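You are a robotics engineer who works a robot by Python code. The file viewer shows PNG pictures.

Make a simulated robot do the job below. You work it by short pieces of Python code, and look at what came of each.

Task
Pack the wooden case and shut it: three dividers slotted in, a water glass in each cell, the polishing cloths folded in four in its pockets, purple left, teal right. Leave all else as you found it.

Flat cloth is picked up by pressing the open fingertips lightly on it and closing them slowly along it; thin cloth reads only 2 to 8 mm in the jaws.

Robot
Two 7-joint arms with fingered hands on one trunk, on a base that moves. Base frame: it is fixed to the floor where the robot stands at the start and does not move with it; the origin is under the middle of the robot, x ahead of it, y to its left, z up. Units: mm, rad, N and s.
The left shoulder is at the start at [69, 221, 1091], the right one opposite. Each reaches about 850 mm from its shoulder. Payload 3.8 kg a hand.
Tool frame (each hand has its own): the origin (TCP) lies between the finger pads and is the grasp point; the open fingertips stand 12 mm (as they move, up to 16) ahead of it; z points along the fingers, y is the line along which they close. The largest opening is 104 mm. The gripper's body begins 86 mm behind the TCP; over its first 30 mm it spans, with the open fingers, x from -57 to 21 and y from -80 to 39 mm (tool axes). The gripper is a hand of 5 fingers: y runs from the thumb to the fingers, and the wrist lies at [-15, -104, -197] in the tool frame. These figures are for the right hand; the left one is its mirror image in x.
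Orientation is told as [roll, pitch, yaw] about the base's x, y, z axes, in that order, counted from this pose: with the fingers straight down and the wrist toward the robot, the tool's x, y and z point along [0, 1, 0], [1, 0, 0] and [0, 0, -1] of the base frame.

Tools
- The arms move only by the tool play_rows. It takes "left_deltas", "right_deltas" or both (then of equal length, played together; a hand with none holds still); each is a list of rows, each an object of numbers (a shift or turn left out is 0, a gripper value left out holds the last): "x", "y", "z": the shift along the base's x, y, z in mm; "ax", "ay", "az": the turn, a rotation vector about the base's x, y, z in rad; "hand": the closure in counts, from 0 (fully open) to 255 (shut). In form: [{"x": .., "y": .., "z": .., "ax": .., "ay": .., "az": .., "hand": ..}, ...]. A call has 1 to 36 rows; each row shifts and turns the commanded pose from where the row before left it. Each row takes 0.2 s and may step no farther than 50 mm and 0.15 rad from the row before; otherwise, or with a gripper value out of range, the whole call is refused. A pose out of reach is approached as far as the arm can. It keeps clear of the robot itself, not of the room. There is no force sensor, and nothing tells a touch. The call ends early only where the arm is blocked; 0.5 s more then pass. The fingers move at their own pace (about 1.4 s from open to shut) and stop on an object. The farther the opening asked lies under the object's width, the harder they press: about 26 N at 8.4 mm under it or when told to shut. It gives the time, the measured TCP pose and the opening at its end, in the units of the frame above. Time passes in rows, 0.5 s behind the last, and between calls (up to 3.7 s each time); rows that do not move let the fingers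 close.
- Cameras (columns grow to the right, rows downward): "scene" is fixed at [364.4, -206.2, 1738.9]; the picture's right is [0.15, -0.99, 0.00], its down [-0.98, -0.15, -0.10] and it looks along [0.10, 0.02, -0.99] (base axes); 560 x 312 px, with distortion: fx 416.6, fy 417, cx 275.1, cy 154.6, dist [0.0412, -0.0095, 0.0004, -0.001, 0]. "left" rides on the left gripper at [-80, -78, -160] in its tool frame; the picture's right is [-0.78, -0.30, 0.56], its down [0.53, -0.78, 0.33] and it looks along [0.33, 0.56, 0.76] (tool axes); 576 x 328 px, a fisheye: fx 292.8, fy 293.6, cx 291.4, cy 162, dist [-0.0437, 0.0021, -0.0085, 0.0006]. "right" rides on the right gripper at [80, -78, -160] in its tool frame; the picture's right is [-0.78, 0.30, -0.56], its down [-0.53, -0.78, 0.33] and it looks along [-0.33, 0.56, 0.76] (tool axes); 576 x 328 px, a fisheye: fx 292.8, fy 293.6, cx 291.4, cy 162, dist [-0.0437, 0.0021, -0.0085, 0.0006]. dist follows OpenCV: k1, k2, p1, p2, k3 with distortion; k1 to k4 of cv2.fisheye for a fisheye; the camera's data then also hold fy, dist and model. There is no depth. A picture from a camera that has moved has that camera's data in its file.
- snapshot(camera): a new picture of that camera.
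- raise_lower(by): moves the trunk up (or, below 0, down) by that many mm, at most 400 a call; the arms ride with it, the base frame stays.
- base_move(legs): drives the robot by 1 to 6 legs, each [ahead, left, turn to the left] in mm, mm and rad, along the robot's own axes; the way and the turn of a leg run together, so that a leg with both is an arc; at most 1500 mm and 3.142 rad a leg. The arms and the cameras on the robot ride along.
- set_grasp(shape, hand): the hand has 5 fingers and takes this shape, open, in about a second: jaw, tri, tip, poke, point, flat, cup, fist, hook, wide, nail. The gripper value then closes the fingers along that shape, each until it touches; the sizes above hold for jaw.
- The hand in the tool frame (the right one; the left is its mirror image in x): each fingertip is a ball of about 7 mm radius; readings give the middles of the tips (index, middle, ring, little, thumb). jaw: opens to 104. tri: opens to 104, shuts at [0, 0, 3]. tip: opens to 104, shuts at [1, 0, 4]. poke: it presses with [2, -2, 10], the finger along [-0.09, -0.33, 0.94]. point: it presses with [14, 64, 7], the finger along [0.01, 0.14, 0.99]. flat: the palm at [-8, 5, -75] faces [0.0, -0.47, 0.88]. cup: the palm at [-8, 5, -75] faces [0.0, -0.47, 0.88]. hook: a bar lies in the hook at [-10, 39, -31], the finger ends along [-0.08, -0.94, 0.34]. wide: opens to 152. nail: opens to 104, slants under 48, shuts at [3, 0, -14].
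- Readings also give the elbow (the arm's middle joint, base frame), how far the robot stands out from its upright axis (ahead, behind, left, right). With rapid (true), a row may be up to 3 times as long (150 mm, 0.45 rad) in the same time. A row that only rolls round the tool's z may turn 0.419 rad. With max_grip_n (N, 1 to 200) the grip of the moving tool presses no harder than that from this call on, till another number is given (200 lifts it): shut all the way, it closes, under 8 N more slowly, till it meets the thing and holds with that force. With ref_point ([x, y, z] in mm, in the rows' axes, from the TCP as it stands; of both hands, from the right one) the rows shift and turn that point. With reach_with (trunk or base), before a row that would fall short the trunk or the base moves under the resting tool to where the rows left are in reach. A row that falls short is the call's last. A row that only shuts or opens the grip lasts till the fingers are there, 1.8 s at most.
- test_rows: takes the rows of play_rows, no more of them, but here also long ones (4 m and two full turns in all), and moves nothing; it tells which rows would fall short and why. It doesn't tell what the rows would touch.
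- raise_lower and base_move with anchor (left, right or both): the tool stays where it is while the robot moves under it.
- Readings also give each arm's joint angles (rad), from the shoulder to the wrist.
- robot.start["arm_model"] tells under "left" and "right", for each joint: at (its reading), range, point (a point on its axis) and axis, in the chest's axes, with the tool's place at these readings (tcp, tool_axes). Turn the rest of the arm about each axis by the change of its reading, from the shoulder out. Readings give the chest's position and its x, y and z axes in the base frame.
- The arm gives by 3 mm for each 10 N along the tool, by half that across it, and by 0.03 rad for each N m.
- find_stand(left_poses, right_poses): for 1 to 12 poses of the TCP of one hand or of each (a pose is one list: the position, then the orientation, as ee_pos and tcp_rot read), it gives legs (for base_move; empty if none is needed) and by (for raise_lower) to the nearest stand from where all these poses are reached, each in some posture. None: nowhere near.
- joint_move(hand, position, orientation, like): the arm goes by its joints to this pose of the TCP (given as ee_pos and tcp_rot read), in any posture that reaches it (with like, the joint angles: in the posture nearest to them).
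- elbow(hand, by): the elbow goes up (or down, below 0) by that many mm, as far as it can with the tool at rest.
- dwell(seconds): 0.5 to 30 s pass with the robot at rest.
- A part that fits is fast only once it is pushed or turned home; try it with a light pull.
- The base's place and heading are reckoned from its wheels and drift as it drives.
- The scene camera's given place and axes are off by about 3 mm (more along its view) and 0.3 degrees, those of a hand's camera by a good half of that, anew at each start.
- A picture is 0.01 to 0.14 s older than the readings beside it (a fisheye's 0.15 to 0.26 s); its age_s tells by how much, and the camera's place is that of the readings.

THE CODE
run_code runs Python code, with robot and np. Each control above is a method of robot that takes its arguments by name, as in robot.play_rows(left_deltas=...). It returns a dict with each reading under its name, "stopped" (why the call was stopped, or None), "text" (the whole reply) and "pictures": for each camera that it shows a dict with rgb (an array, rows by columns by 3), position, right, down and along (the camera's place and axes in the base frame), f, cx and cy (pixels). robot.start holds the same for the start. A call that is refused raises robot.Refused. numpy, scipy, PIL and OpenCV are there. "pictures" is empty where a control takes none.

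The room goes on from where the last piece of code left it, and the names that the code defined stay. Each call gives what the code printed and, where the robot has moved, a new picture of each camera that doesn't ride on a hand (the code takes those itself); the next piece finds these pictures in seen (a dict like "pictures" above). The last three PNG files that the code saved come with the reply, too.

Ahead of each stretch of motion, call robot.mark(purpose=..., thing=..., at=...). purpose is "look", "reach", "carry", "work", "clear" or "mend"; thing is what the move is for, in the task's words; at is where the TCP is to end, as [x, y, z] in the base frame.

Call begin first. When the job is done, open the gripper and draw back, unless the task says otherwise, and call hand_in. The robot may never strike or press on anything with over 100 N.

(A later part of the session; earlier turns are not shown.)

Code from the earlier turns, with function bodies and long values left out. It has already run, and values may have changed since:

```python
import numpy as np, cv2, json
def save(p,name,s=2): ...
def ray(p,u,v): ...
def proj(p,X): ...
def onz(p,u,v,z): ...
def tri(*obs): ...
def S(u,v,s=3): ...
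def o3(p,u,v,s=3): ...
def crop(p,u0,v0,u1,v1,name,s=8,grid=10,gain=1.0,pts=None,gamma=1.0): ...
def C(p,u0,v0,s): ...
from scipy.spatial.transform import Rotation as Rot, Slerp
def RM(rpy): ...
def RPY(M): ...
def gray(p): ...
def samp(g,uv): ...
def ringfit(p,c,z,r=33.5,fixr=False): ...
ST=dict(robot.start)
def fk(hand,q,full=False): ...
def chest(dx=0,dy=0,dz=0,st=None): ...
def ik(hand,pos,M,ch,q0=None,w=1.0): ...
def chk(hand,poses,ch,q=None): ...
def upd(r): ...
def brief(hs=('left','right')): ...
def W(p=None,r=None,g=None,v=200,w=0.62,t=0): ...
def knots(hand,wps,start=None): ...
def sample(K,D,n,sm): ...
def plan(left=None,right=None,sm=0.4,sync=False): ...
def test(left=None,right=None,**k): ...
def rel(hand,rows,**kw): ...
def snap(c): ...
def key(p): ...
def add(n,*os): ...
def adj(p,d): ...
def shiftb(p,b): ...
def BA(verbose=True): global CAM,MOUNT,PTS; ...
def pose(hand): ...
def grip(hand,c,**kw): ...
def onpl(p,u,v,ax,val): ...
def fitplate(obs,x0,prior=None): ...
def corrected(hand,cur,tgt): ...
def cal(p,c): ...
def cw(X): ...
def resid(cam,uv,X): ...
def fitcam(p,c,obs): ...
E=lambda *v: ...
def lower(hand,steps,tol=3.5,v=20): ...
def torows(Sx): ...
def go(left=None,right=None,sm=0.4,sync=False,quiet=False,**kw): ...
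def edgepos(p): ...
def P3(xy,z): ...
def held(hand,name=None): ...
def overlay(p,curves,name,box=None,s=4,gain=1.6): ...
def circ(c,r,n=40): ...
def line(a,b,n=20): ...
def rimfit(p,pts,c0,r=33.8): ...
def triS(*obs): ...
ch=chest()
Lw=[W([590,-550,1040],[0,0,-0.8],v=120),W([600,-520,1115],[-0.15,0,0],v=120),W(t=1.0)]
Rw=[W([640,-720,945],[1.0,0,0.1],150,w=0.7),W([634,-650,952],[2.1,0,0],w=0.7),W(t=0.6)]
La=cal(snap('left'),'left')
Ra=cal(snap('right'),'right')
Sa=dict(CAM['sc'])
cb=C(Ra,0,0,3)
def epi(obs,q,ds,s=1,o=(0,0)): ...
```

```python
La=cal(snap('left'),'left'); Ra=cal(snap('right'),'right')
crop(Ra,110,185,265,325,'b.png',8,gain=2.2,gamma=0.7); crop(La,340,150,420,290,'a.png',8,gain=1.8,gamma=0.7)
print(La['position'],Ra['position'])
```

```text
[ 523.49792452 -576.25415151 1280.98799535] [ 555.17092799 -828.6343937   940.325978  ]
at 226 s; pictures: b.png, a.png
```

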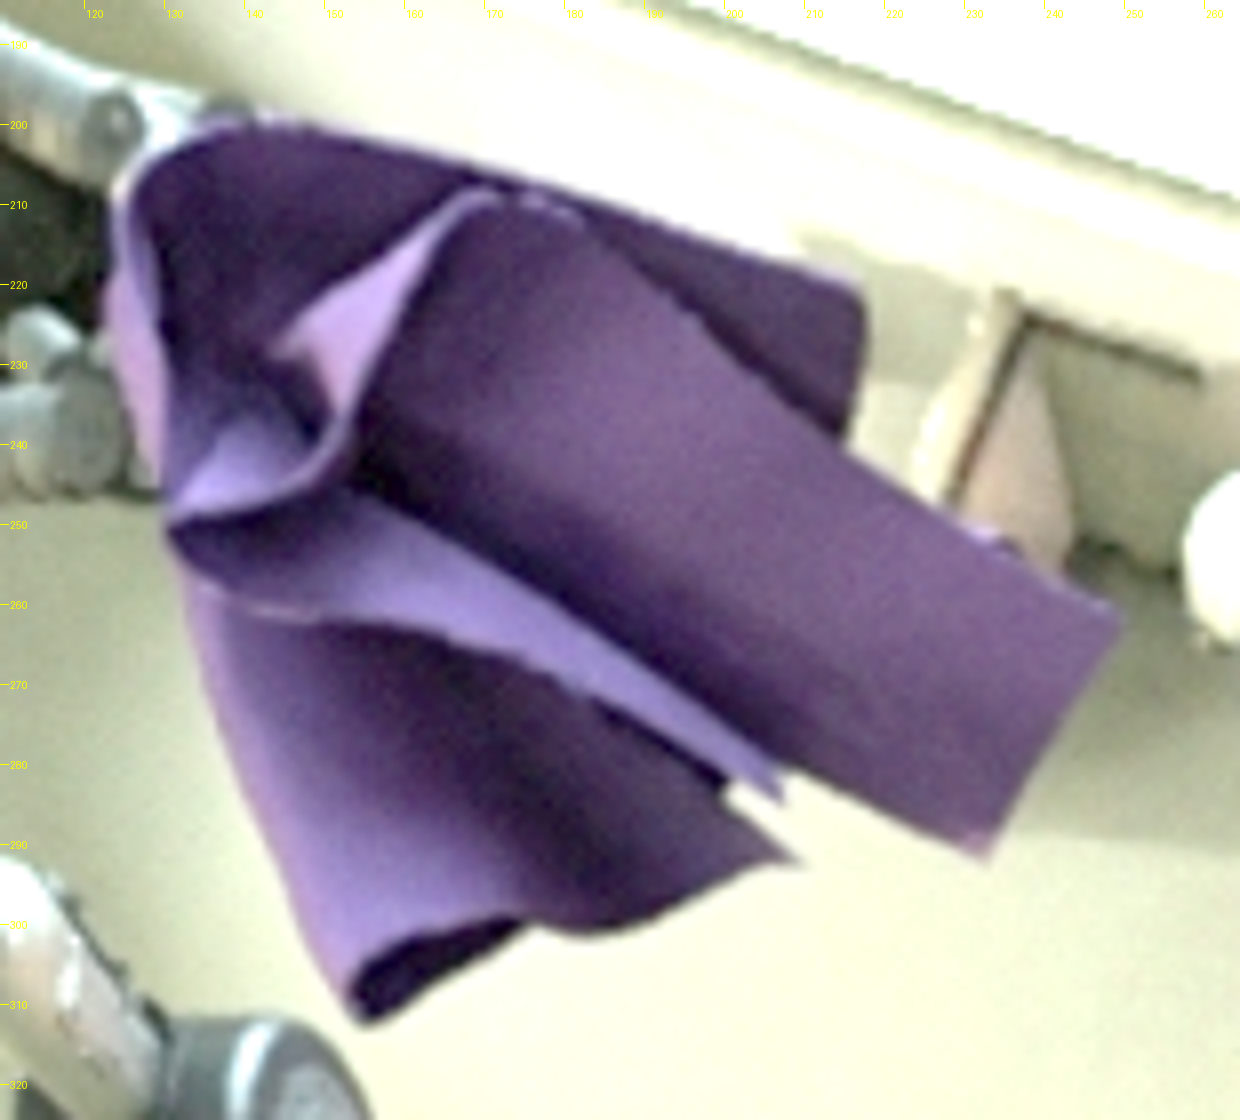

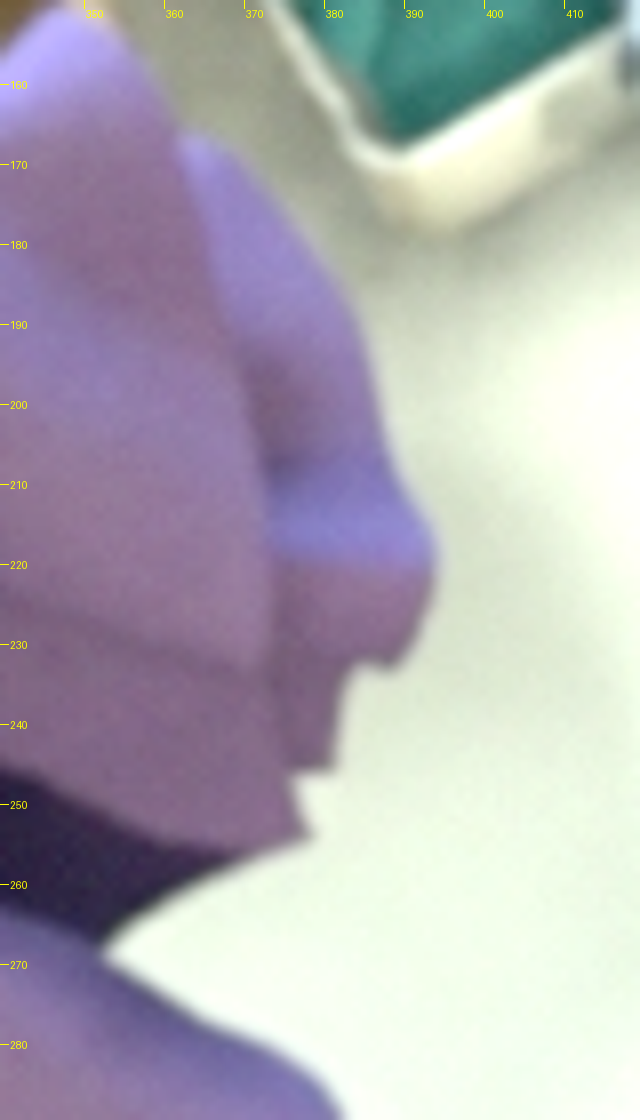

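```python
cb=C(Ra,110,185,8); ca=C(La,340,150,8)
Rp=dict(FR=(1120,620),crease=(988,860),FL=(783,802),NL=(803,863),NR=(862,292),Fk=(168,522),Ftop=(490,190),Ntop=(240,122),Fmid=(330,450))
Lp=dict(a=(313,838),b=(333,770),c=(395,670),d=(438,555),e=(200,135),f=(60,0))
for k,v in Rp.items():
    print(k,[(m,)+tuple(tri(cb(*v),ca(*w))) for m,w in Lp.items() if tri(cb(*v),ca(*w))[1][0]<4])
print(epi(cb(1120,620),La,[260,270,280,290,300,310],8,(340,150)))
print(epi(cb(862,292),La,[260,270,280,290,300,310],8,(340,150)))
```

```text
FR [('d', array([ 607.3, -575.7,  972.9]), [2.4, 2.4])]
crease [('a', array([ 579. , -545.3,  981.4]), [2.5, 2.5]), ('b', array([ 582.2, -550.8,  981.3]), [1.2, 1.2])]
FL [('a', array([ 575.1, -547.9, 1006.5]), [3.1, 3.1]), ('b', array([ 578.2, -553. , 1006. ]), [0.3, 0.3])]
NL [('a', array([ 572.4, -547.2, 1002.2]), [0.3, 0.3]), ('b', array([ 575.5, -552.3, 1001.8]), [3.7, 3.7])]
NR []
Fk [('c', array([ 570.9, -568.6, 1086.7]), [3.2, 3.2]), ('d', array([ 574.5, -575.3, 1084.3]), [1.0, 1.0])]
Ftop [('e', array([ 630.7, -573.2, 1066.1]), [0.5, 0.5])]
Ntop [('f', array([ 627.1, -568.2, 1107.3]), [1.3, 1.3])]
Fmid []
[([609.0, -577.0, 973.0], [433.0, 521.0]), ([612.0, -567.0, 975.0], [362.0, 539.0]), ([614.0, -557.0, 976.0], [291.0, 558.0]), ([616.0, -547.0, 977.0], [219.0, 576.0]), ([618.0, -538.0, 979.0], [148.0, 593.0]), ([620.0, -528.0, 980.0], [76.0, 611.0])]
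[([631.0, -590.0, 1011.0], [417.0, 245.0]), ([634.0, -581.0, 1014.0], [338.0, 254.0]), ([637.0, -572.0, 1017.0], [259.0, 263.0]), ([640.0, -563.0, 1020.0], [179.0, 272.0]), ([642.0, -554.0, 1022.0], [98.0, 281.0]), ([645.0, -544.0, 1025.0], [17.0, 290.0])]
at 226 s; pictures: none, as the robot has not moved
```

```python
Ra_old=Ra
robot.mark(purpose='mend',thing='purple cloth',at=[618,-602,948])
go(left=[W([645,-519,1113],[-0.1,0,-1.0],w=0.55),W(t=1.0)],right=[W([618,-602,948],[2.1,0,0.12],175,v=35),W(t=1.0)])
La=cal(snap('left'),'left'); Ra=cal(snap('right'),'right'); Sa=dict(CAM['sc']); Sa['rgb']=snap('scene')['rgb']
crop(La,250,80,520,328,'a.png',4,gain=1.6,gamma=0.8); crop(Ra,80,130,330,328,'b.png',5,gain=2.0,gamma=0.7); crop(Sa,410,20,560,135,'s.png',7,gain=1.6,gamma=0.8)
```

```text
left [645.4, -520.4, 1112.1] [-0.105, -0.001, -0.997] w 4.8 q [2.0, 0.48, -1.24, 1.48, 1.79, -1.36, 0.1] el [450.0, -169.7, 1158.4]
right [617.4, -602.7, 949.8] [2.105, -0.003, 0.119] w 32.9 q [0.17, 0.29, -0.05, 1.8, 2.27, -0.85, 0.19] el [208.0, -802.2, 811.0]
t 229.4 stopped None chest [148.2, -502.9, 1099.4]
at 230 s; pictures: scene, a.png, b.png, s.png
```

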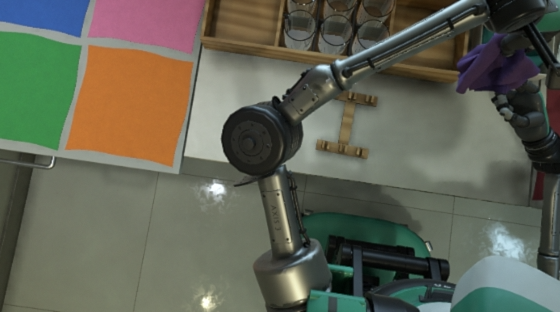

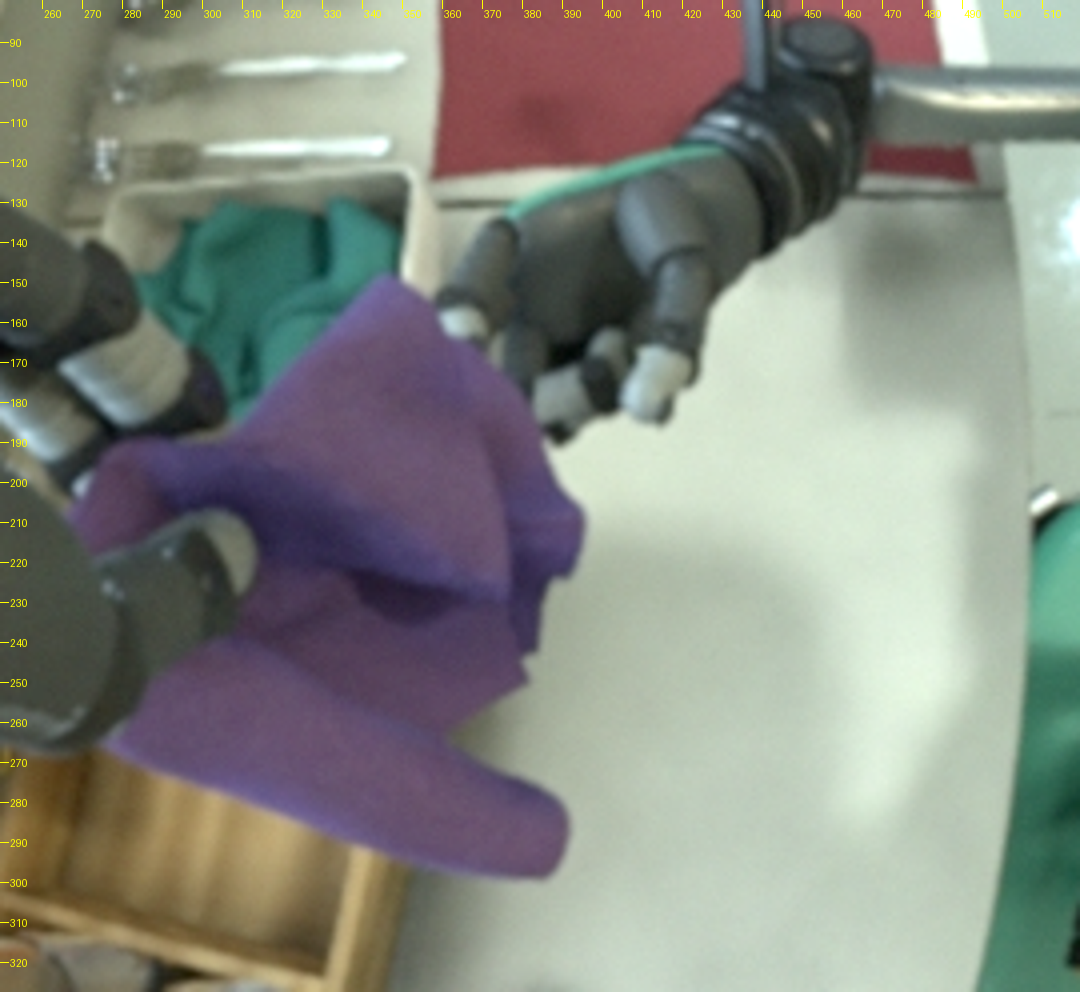

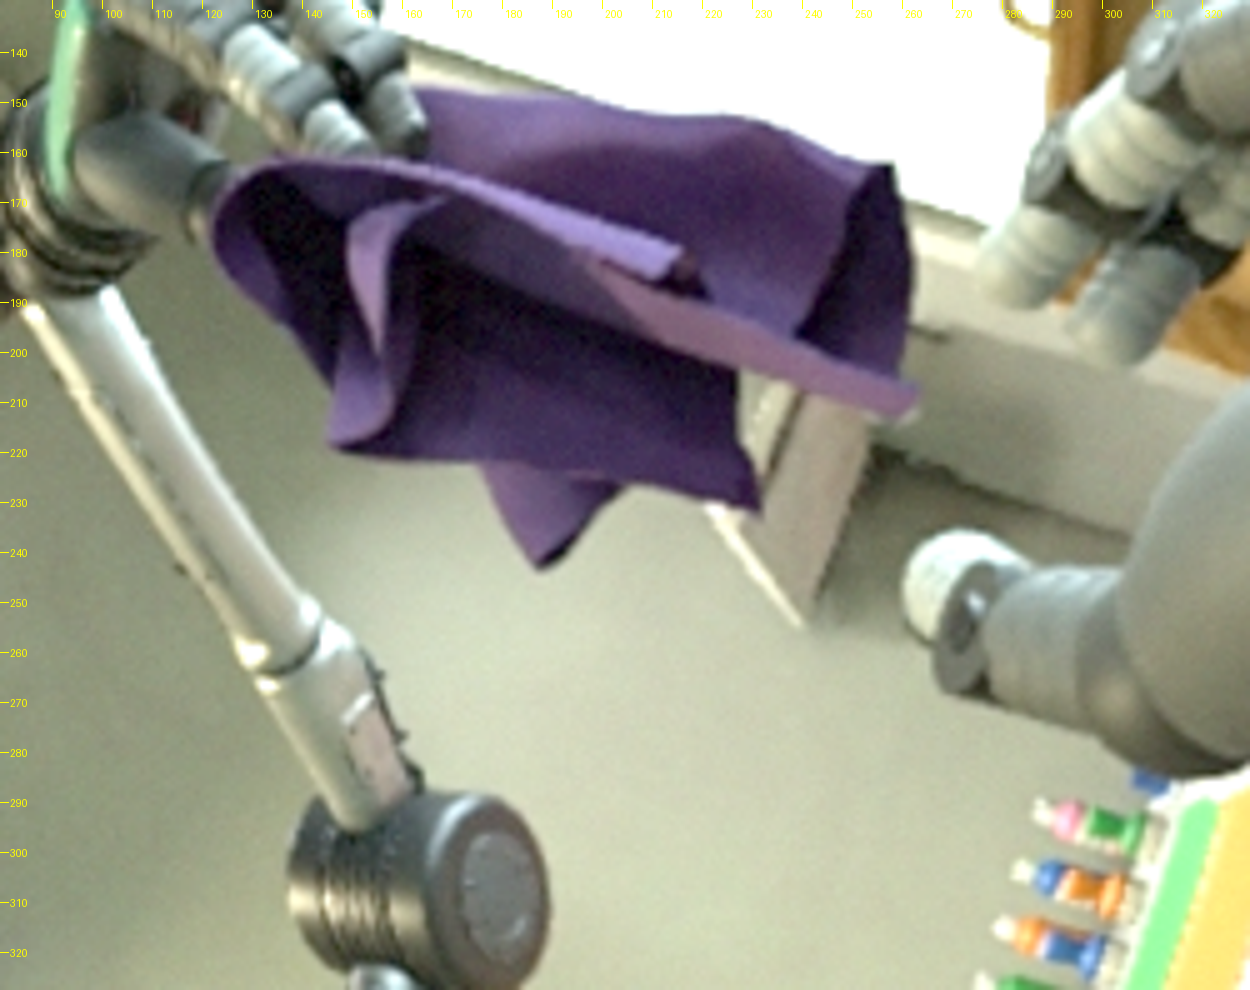

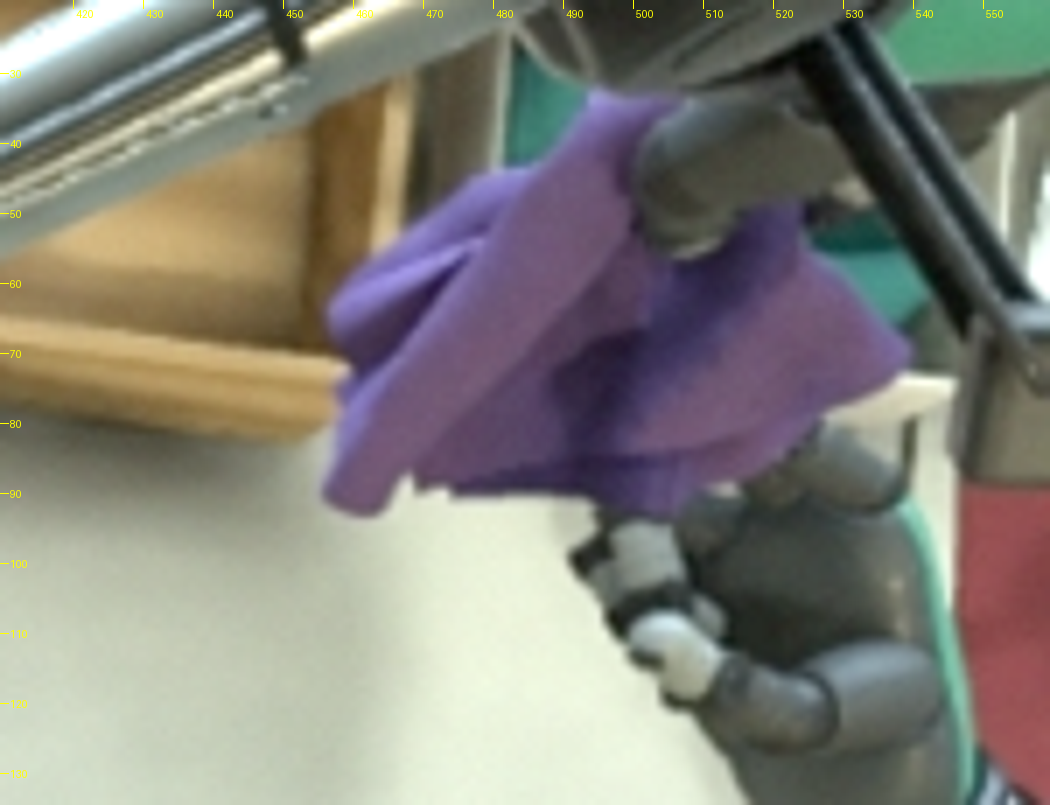

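```python
def moved(p,p0,p1,yaw):
    Rz=Rot.from_rotvec([0,0,yaw]).as_matrix(); q=dict(p)
    q['position']=Rz@(np.array(p['position'])-p0)+p1
    for k in('right','down','along'): q[k]=Rz@np.array(p[k])
    return q
Ro=moved(Ra_old,np.array([600.3,-519,1113.4]),np.array([645.4,-520.4,1112.1]),-0.996)
co=C(Ro,110,185,8); cb=C(Ra,80,130,5)
for n,a,b in [('FR',(1120,620),(918,392)),('FRb',(1120,620),(903,418)),('crease',(988,860),(903,418)),('creaseb',(988,860),(760,513)),('FL',(783,802),(760,513)),('NR',(862,292),(680,248))]:
    print(n,tri(co(*a),cb(*b)))
crop(Ra,190,150,290,250,'b.png',11,gain=1.8,gamma=0.7)
ca=C(La,250,80,4); print('FL',tri(ca(537,652),cb(760,513)))
print(proj(Ra,np.array([ST['right_ee_pos']])))
```

```text
FR (array([ 633.3, -547.4,  975. ]), [1.5, 1.5])
FRb (array([ 627.4, -549.7,  974.8]), [0.8, 0.8])
crease (array([ 639.6, -504.9,  983. ]), [2.0, 2.0])
creaseb (array([ 607.9, -523.3,  988.3]), [8.7, 8.7])
FL (array([ 608.3, -517.7, 1002. ]), [3.5, 3.5])
NR (array([ 634.7, -575.3, 1017.1]), [2.6, 2.6])
FL (array([ 608.3, -522.1,  997.6]), [0.3, 0.3])
[[284.76032105 214.30346752]]
at 230 s; pictures: b.png
```

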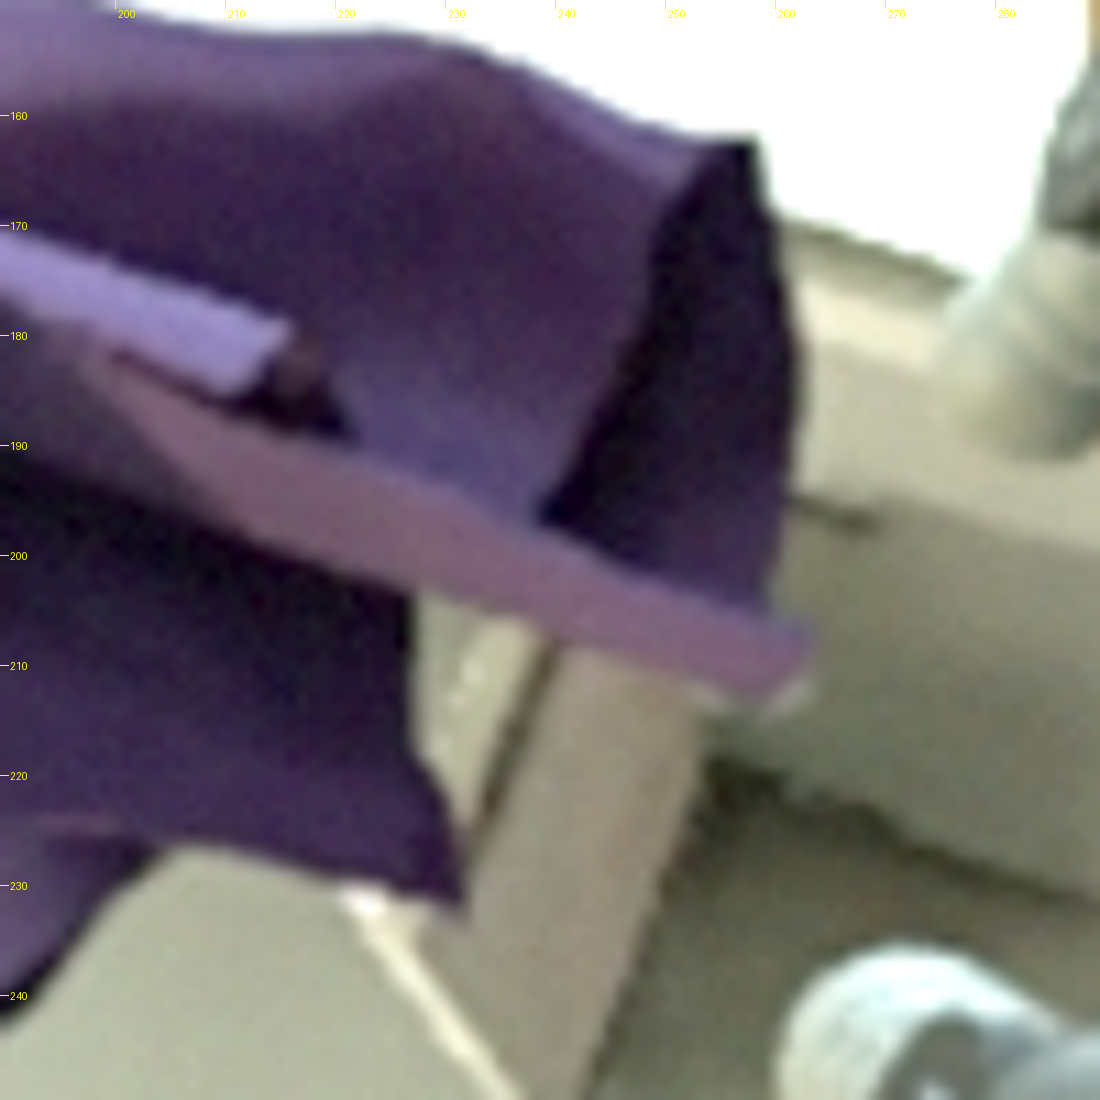

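```python
robot.mark(purpose='mend',thing='purple cloth',at=[632,-539,985])
go(right=[W([629,-570,967],[2.1,0,-0.05],v=60),W([632,-539,985],v=50),W(t=0.3)])
Ra1=cal(snap('right'),'right'); crop(Ra1,190,130,350,280,'b0.png',7,gain=1.8,gamma=0.7)
Sa=dict(CAM['sc']); Sa['rgb']=snap('scene')['rgb']; crop(Sa,440,40,560,135,'s.png',8,gain=1.6,gamma=0.8)
print(ST['left_width'])
```

```text
right [631.9, -541.0, 984.8] [2.103, -0.002, -0.051] w 32.4 q [0.17, 0.2, -0.19, 1.95, 2.09, -0.52, 0.21] el [207.4, -775.6, 804.9]
t 231.9 stopped None chest [148.2, -502.9, 1099.4]
4.8
at 232 s; pictures: scene, b0.png, s.png
```

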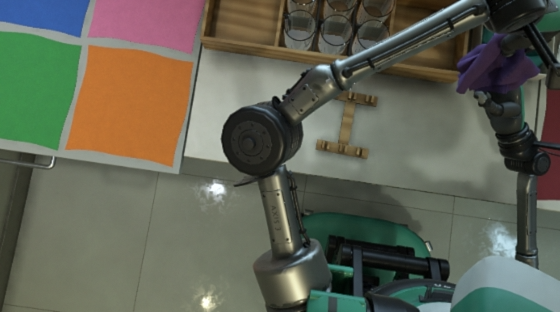

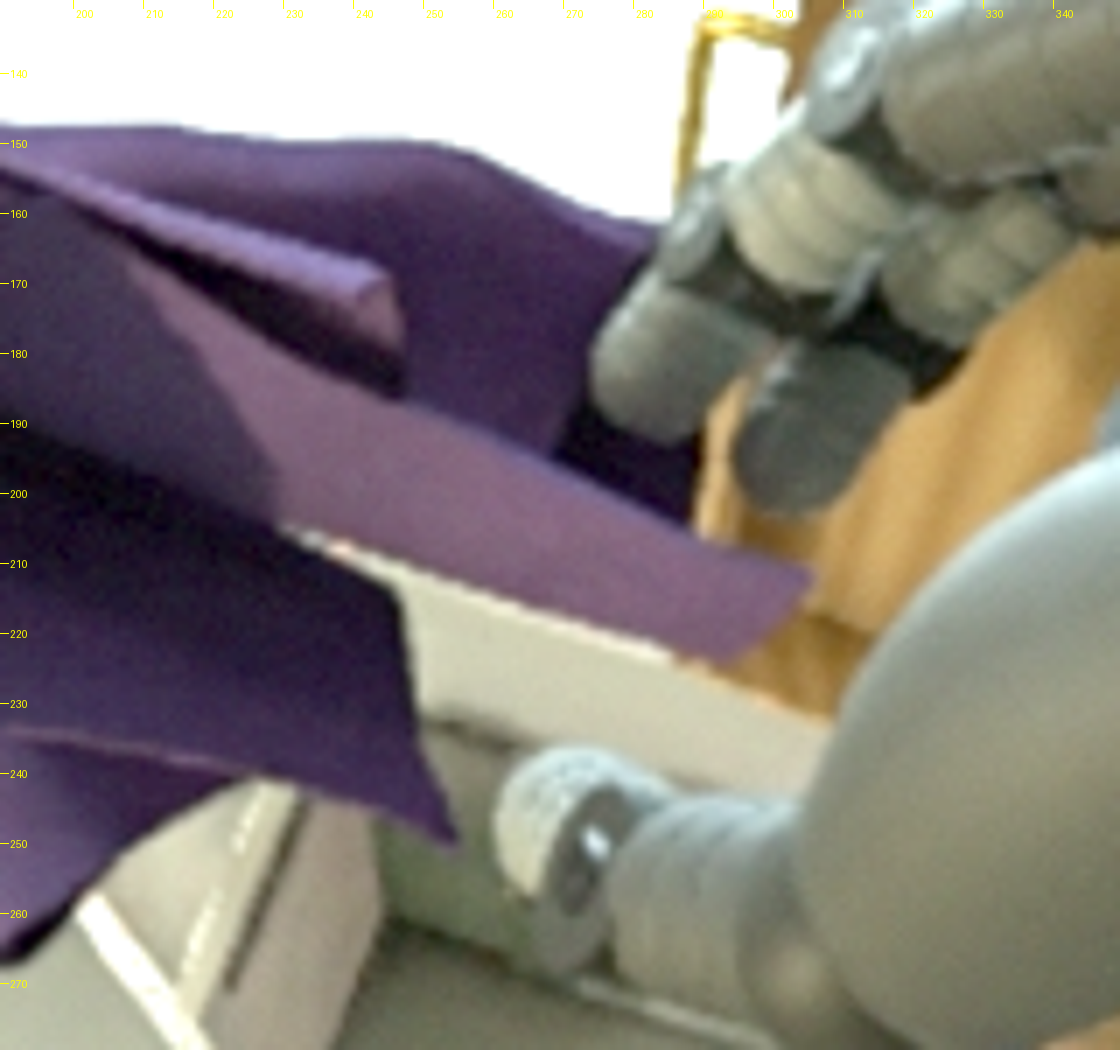

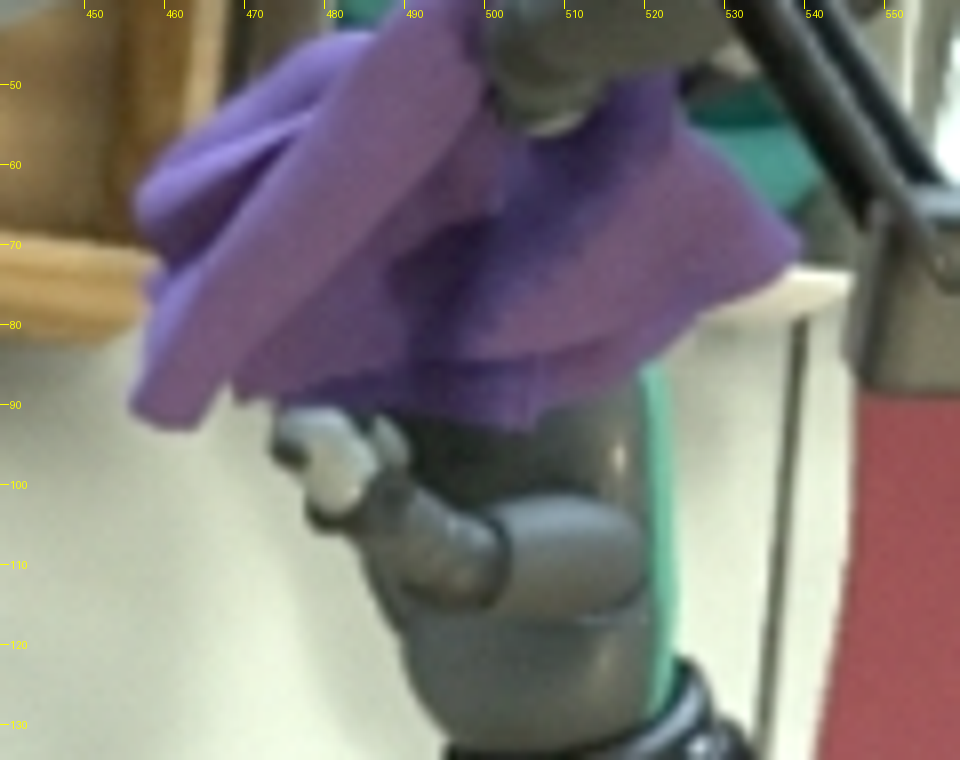

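```python
c1=C(Ra1,190,130,7); c0=C(Ra,190,150,11)
def tool(hd,X): return (RM(ST[hd+'_tcp_rot']).T@(np.array(X)-ST[hd+'_ee_pos'])).round(1)
for n,a,b in [('FR',(815,578),(812,640)),('crease',(735,667),(765,702)),('FL',(458,848),(465,915))]:
    X,e=tri(c1(*a),c0(*b)); print(n,X,e,tool('right',X))
X,e=tri(c1(815,578),co(1120,620)); print(X,e,tool('right',X))
X,e=tri(c1(735,667),co(988,860)); print(X,e,tool('right',X))
```

```text
FR [ 632.3 -551.   972.5] [0.4, 0.4] [ -5.5   0.9 -14.8]
crease [ 632.5 -527.6  977.7] [0.7, 0.7] [-12.9  -0.1   8. ]
FL [ 608.8 -513.7  998.7] [0.3, 0.3] [ -1.2 -24.4  29.6]
[ 633.4 -547.8  974.3] [2.1, 2.1] [ -5.6   1.8 -11.1]
[ 642.2 -504.3  981.5] [3.8, 3.8] [-21.7   8.4  30.4]
at 232 s; pictures: none, as the robot has not moved
```

```python
go(right=[W([632,-537,988],g=255,t=0.8),W(t=0.6)],max_grip_n=15,sm=0.2)
print(ST['right_fingertips'])
Ra1=cal(snap('right'),'right'); crop(Ra1,190,130,350,280,'b0.png',7,gain=1.8,gamma=0.7)
Lw=[W([635,-470,1070],[-0.2,0,-0.7],v=100),W([625,-480,1030],[-0.3,0,-0.4],v=100)]
Rw=[W([620,-585,1030],[1.5,0,0],v=100),W([610,-590,1090],[0.9,0,0],v=100)]
test(left=Lw+[W([620,-440,1030],g=150),W([600,-420,940],[-1.57,0,0])],right=Rw+[W([605,-600,1110]),W([600,-610,1175],[0.5,0,0])],sync=True)
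```

```text
right [631.6, -537.0, 986.3] [2.103, -0.002, -0.051] w 0.0 q [0.18, 0.19, -0.2, 1.95, 2.08, -0.51, 0.22] el [210.5, -776.3, 802.5]
t 234.5 stopped None chest [148.2, -502.9, 1099.4]
[[10.1, 0.9, 4.0], [-7.7, 2.2, 5.4], [-25.3, -7.1, -61.1], [-35.5, -6.3, -65.6], [-1.0, -6.1, 3.4]]
every row is in reach
left fingertips at the last pose, as now bent (base frame): [[609.0, -425.0, 948.0], [607.0, -424.0, 930.0], [595.0, -355.0, 914.0], [594.0, -351.0, 902.0], [596.0, -422.0, 941.0]]
right fingertips at the last pose, as now bent (base frame): [[601.0, -599.0, 1177.0], [602.0, -614.0, 1167.0], [593.0, -662.0, 1220.0], [594.0, -675.0, 1219.0], [594.0, -608.0, 1171.0]]
at 235 s; pictures: scene, b0.png
```

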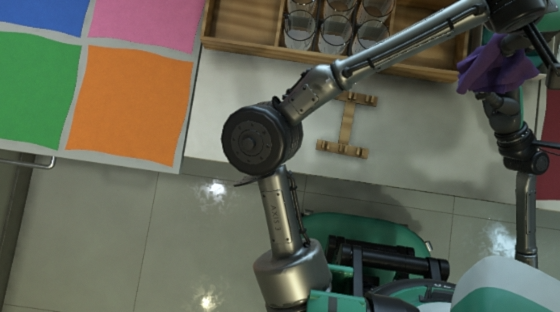

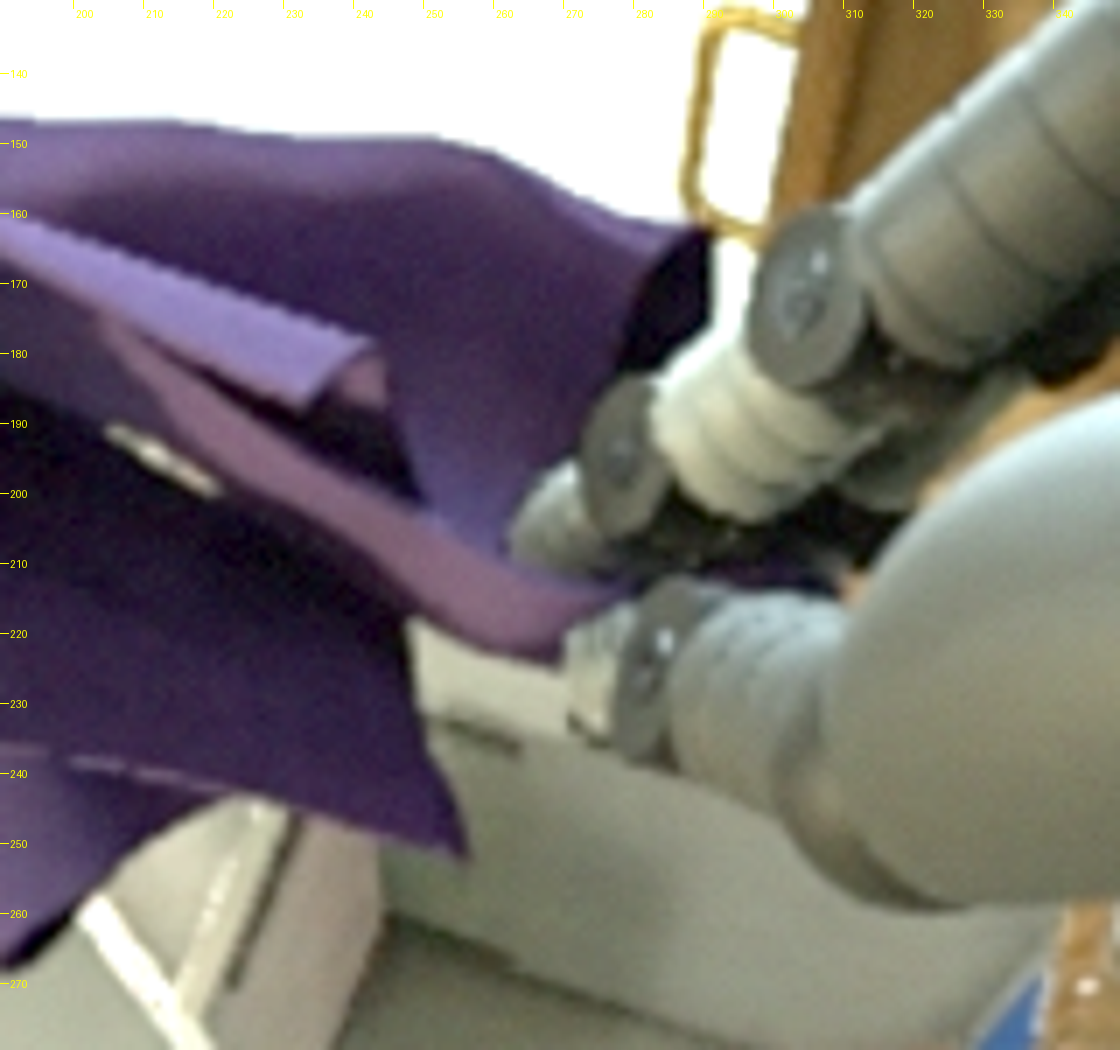

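```python
robot.mark(purpose='mend',thing='purple cloth',at=[590,-610,1200])
Lw=[W([635,-478,1070],[-0.2,0,-0.7],v=100),W([622,-487,1035],[-0.35,0,-0.4],v=100),W([618,-480,1040],[-0.45,0,-0.3],140,t=0.6),W([610,-430,1045],[-0.8,0,-0.1],150),W([590,-430,965],[-1.57,0,0]),W(t=0.8)]
Rw=[W([620,-580,1030],[1.55,0,0],v=100),W([610,-587,1085],[1.05,0,0],v=100),W([606,-590,1095],[0.9,0,0]),W([598,-605,1160],[0.6,0,0]),W([590,-610,1200],[0.4,0,0]),W(t=0.8)]
go(left=Lw,right=Rw,sync=True)
La=cal(snap('left'),'left'); Ra=cal(snap('right'),'right'); Sa=dict(CAM['sc']); Sa['rgb']=snap('scene')['rgb']
crop(La,150,0,576,328,'a.png',3,gain=1.8,gamma=0.7); crop(Ra,0,0,426,328,'b.png',3,gain=1.6,gamma=0.8); crop(Sa,390,30,560,175,'s.png',7,gain=1.6,gamma=0.8)
```

```text
left [590.1, -430.0, 963.5] [-1.566, -0.002, -0.001] w 41.7 q [0.36, 1.13, -0.48, 2.2, 2.49, -0.16, 0.12] el [230.5, -24.8, 959.8]
right [591.1, -609.4, 1201.0] [0.398, -0.001, -0.004] w 0.0 q [1.88, 0.76, -0.77, 1.88, 1.46, -1.78, 1.2] el [411.6, -909.5, 1137.3]
t 241.2 stopped None chest [148.2, -502.9, 1099.4]
at 241 s; pictures: scene, a.png, b.png, s.png
```

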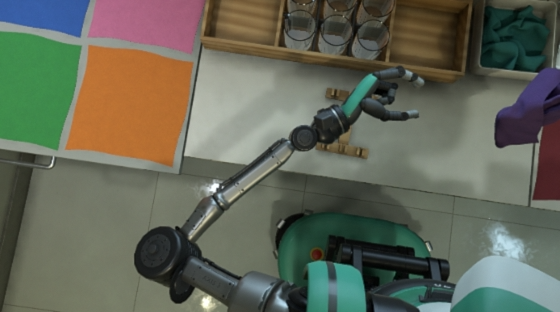

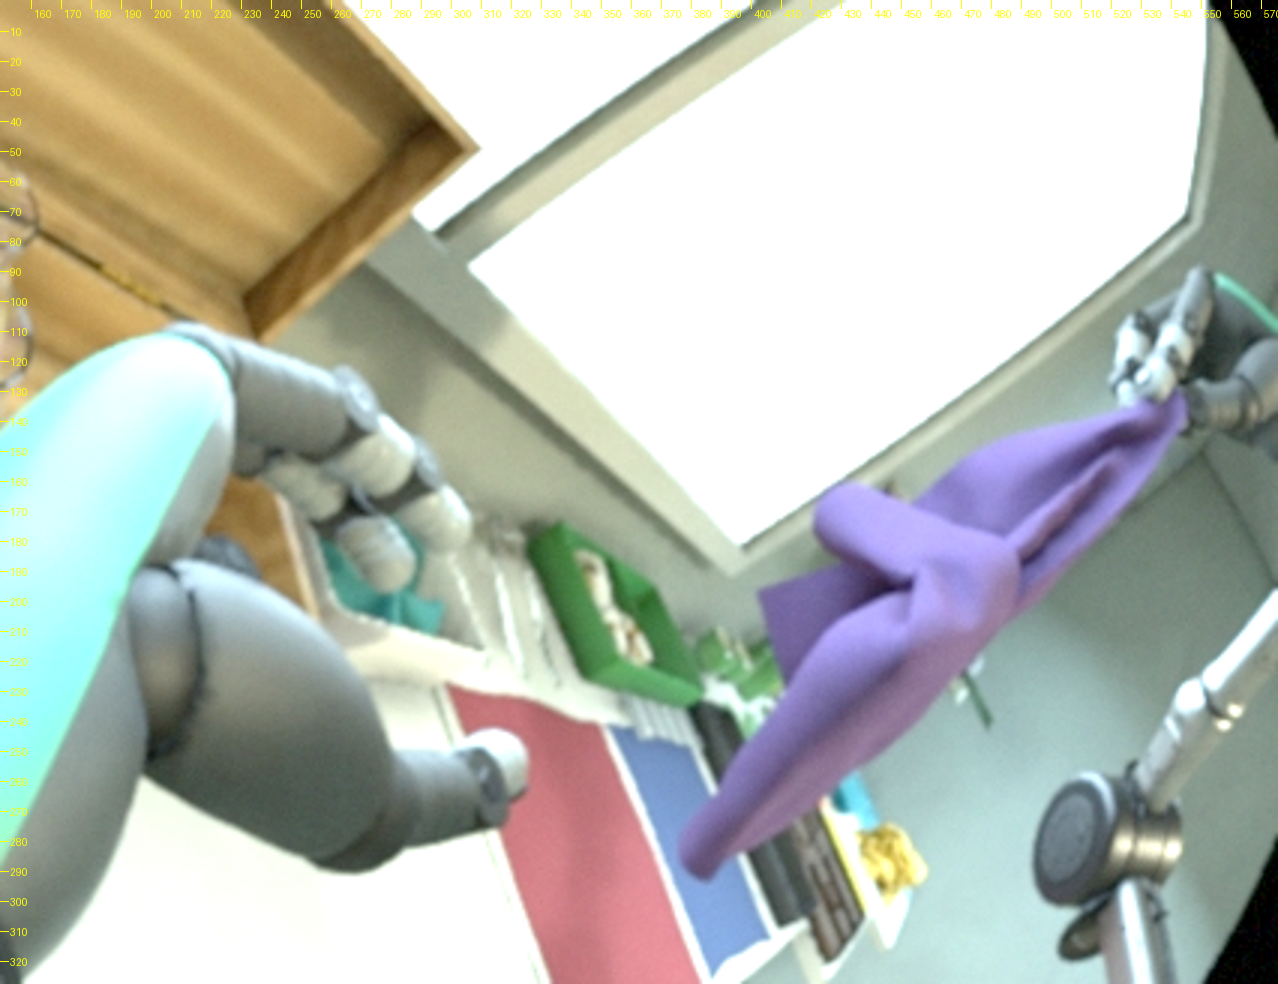

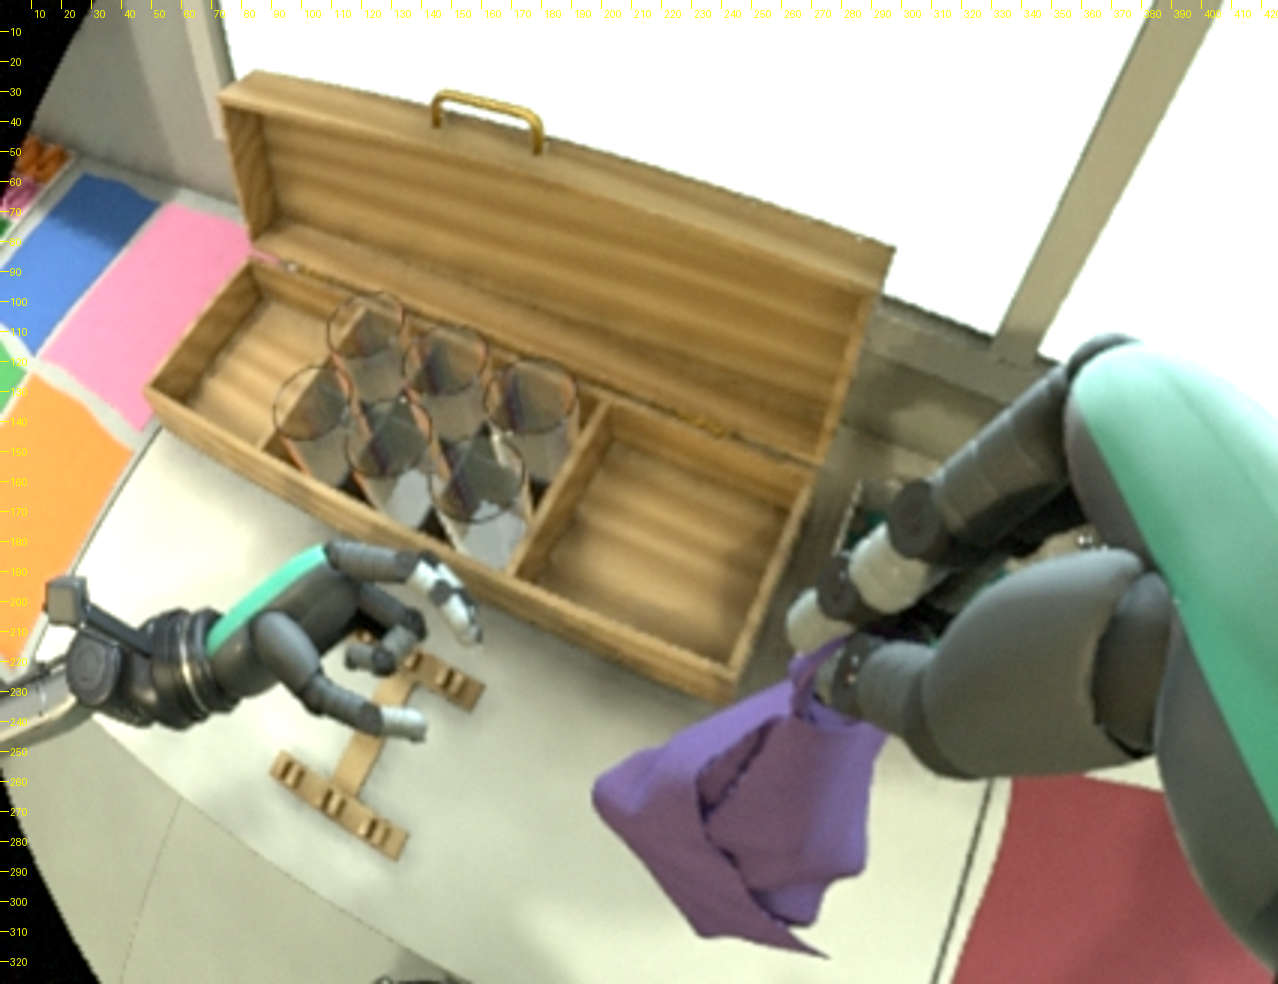

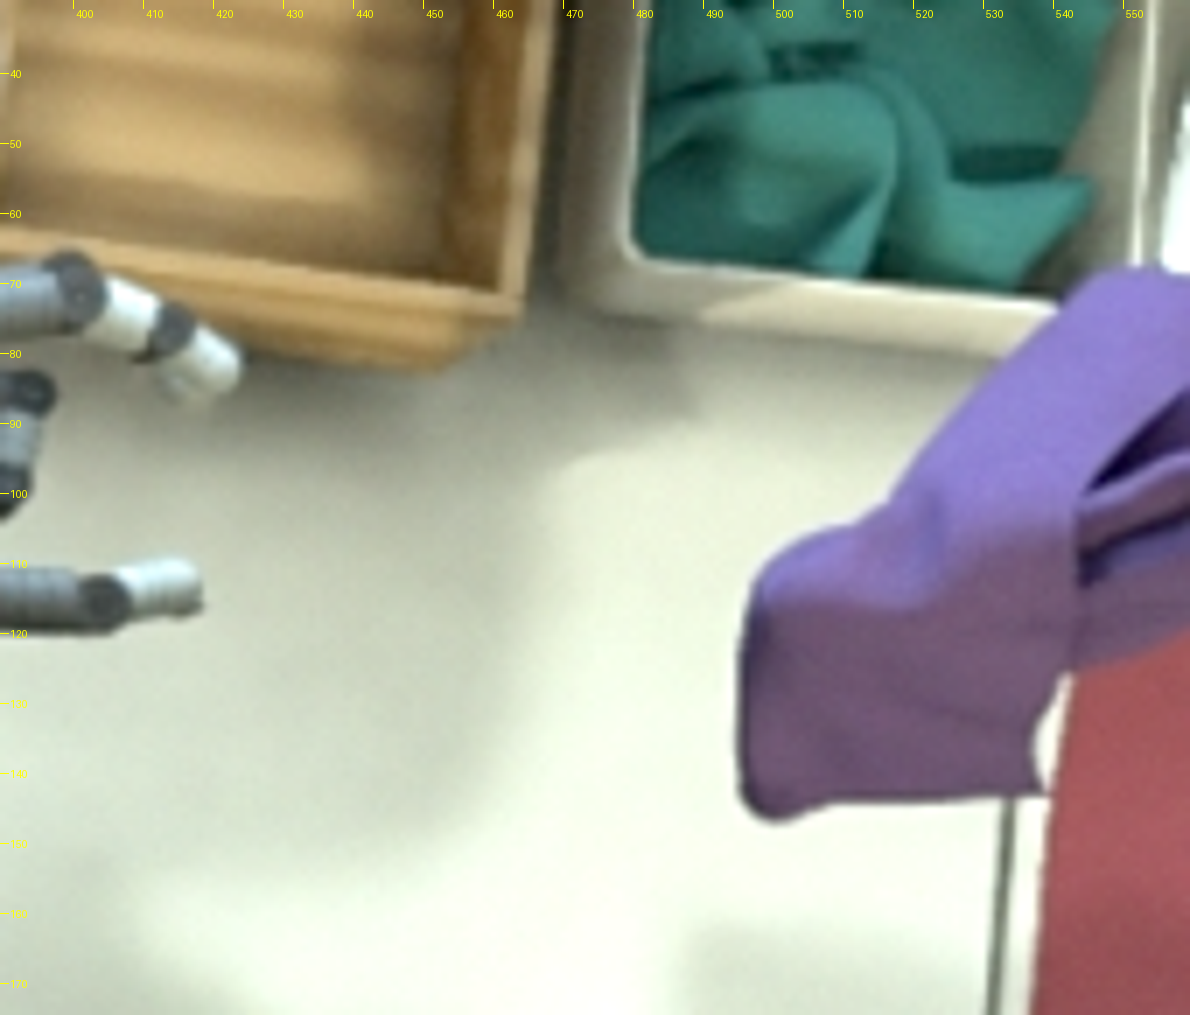

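```python
La=cal(snap('left'),'left'); Ra=cal(snap('right'),'right')
crop(La,365,110,560,305,'a.png',6,gain=1.6,gamma=0.8); crop(Ra,185,200,310,328,'b.png',8,gain=1.6,gamma=0.8)
ca=C(La,150,0,3); cb=C(Ra,0,0,3); c=C(Sa,390,30,7)
Lp=dict(corner=(760,591),tubeL=(700,878),tubeR=(822,505),kink=(1017,552),mid=(915,578),side=(935,690),nub=(890,485))
Rp=dict(a=(595,795),b=(700,935),tip=(830,958),c=(815,922),d=(865,870),e=(884,735),f=(700,790))
for k,v in Lp.items():
    print(k,[(m,)+tuple(tri(ca(*v),cb(*w))) for m,w in Rp.items() if tri(ca(*v),cb(*w))[1][0]<3])
print(triS(cb(830,958),c(1050,797)))
```

```text
corner [('e', array([ 635.7, -646.8, 1011.3]), [2.2, 2.2])]
tubeL [('b', array([ 528.3, -601.8,  946.1]), [0.5, 0.5])]
tubeR []
kink [('f', array([ 568.8, -583.9, 1106.2]), [2.1, 2.1])]
mid []
side []
nub []
(array([ 536.9, -661.1,  968.8]), [0.5, 0.5])
at 243 s; pictures: a.png, b.png
```

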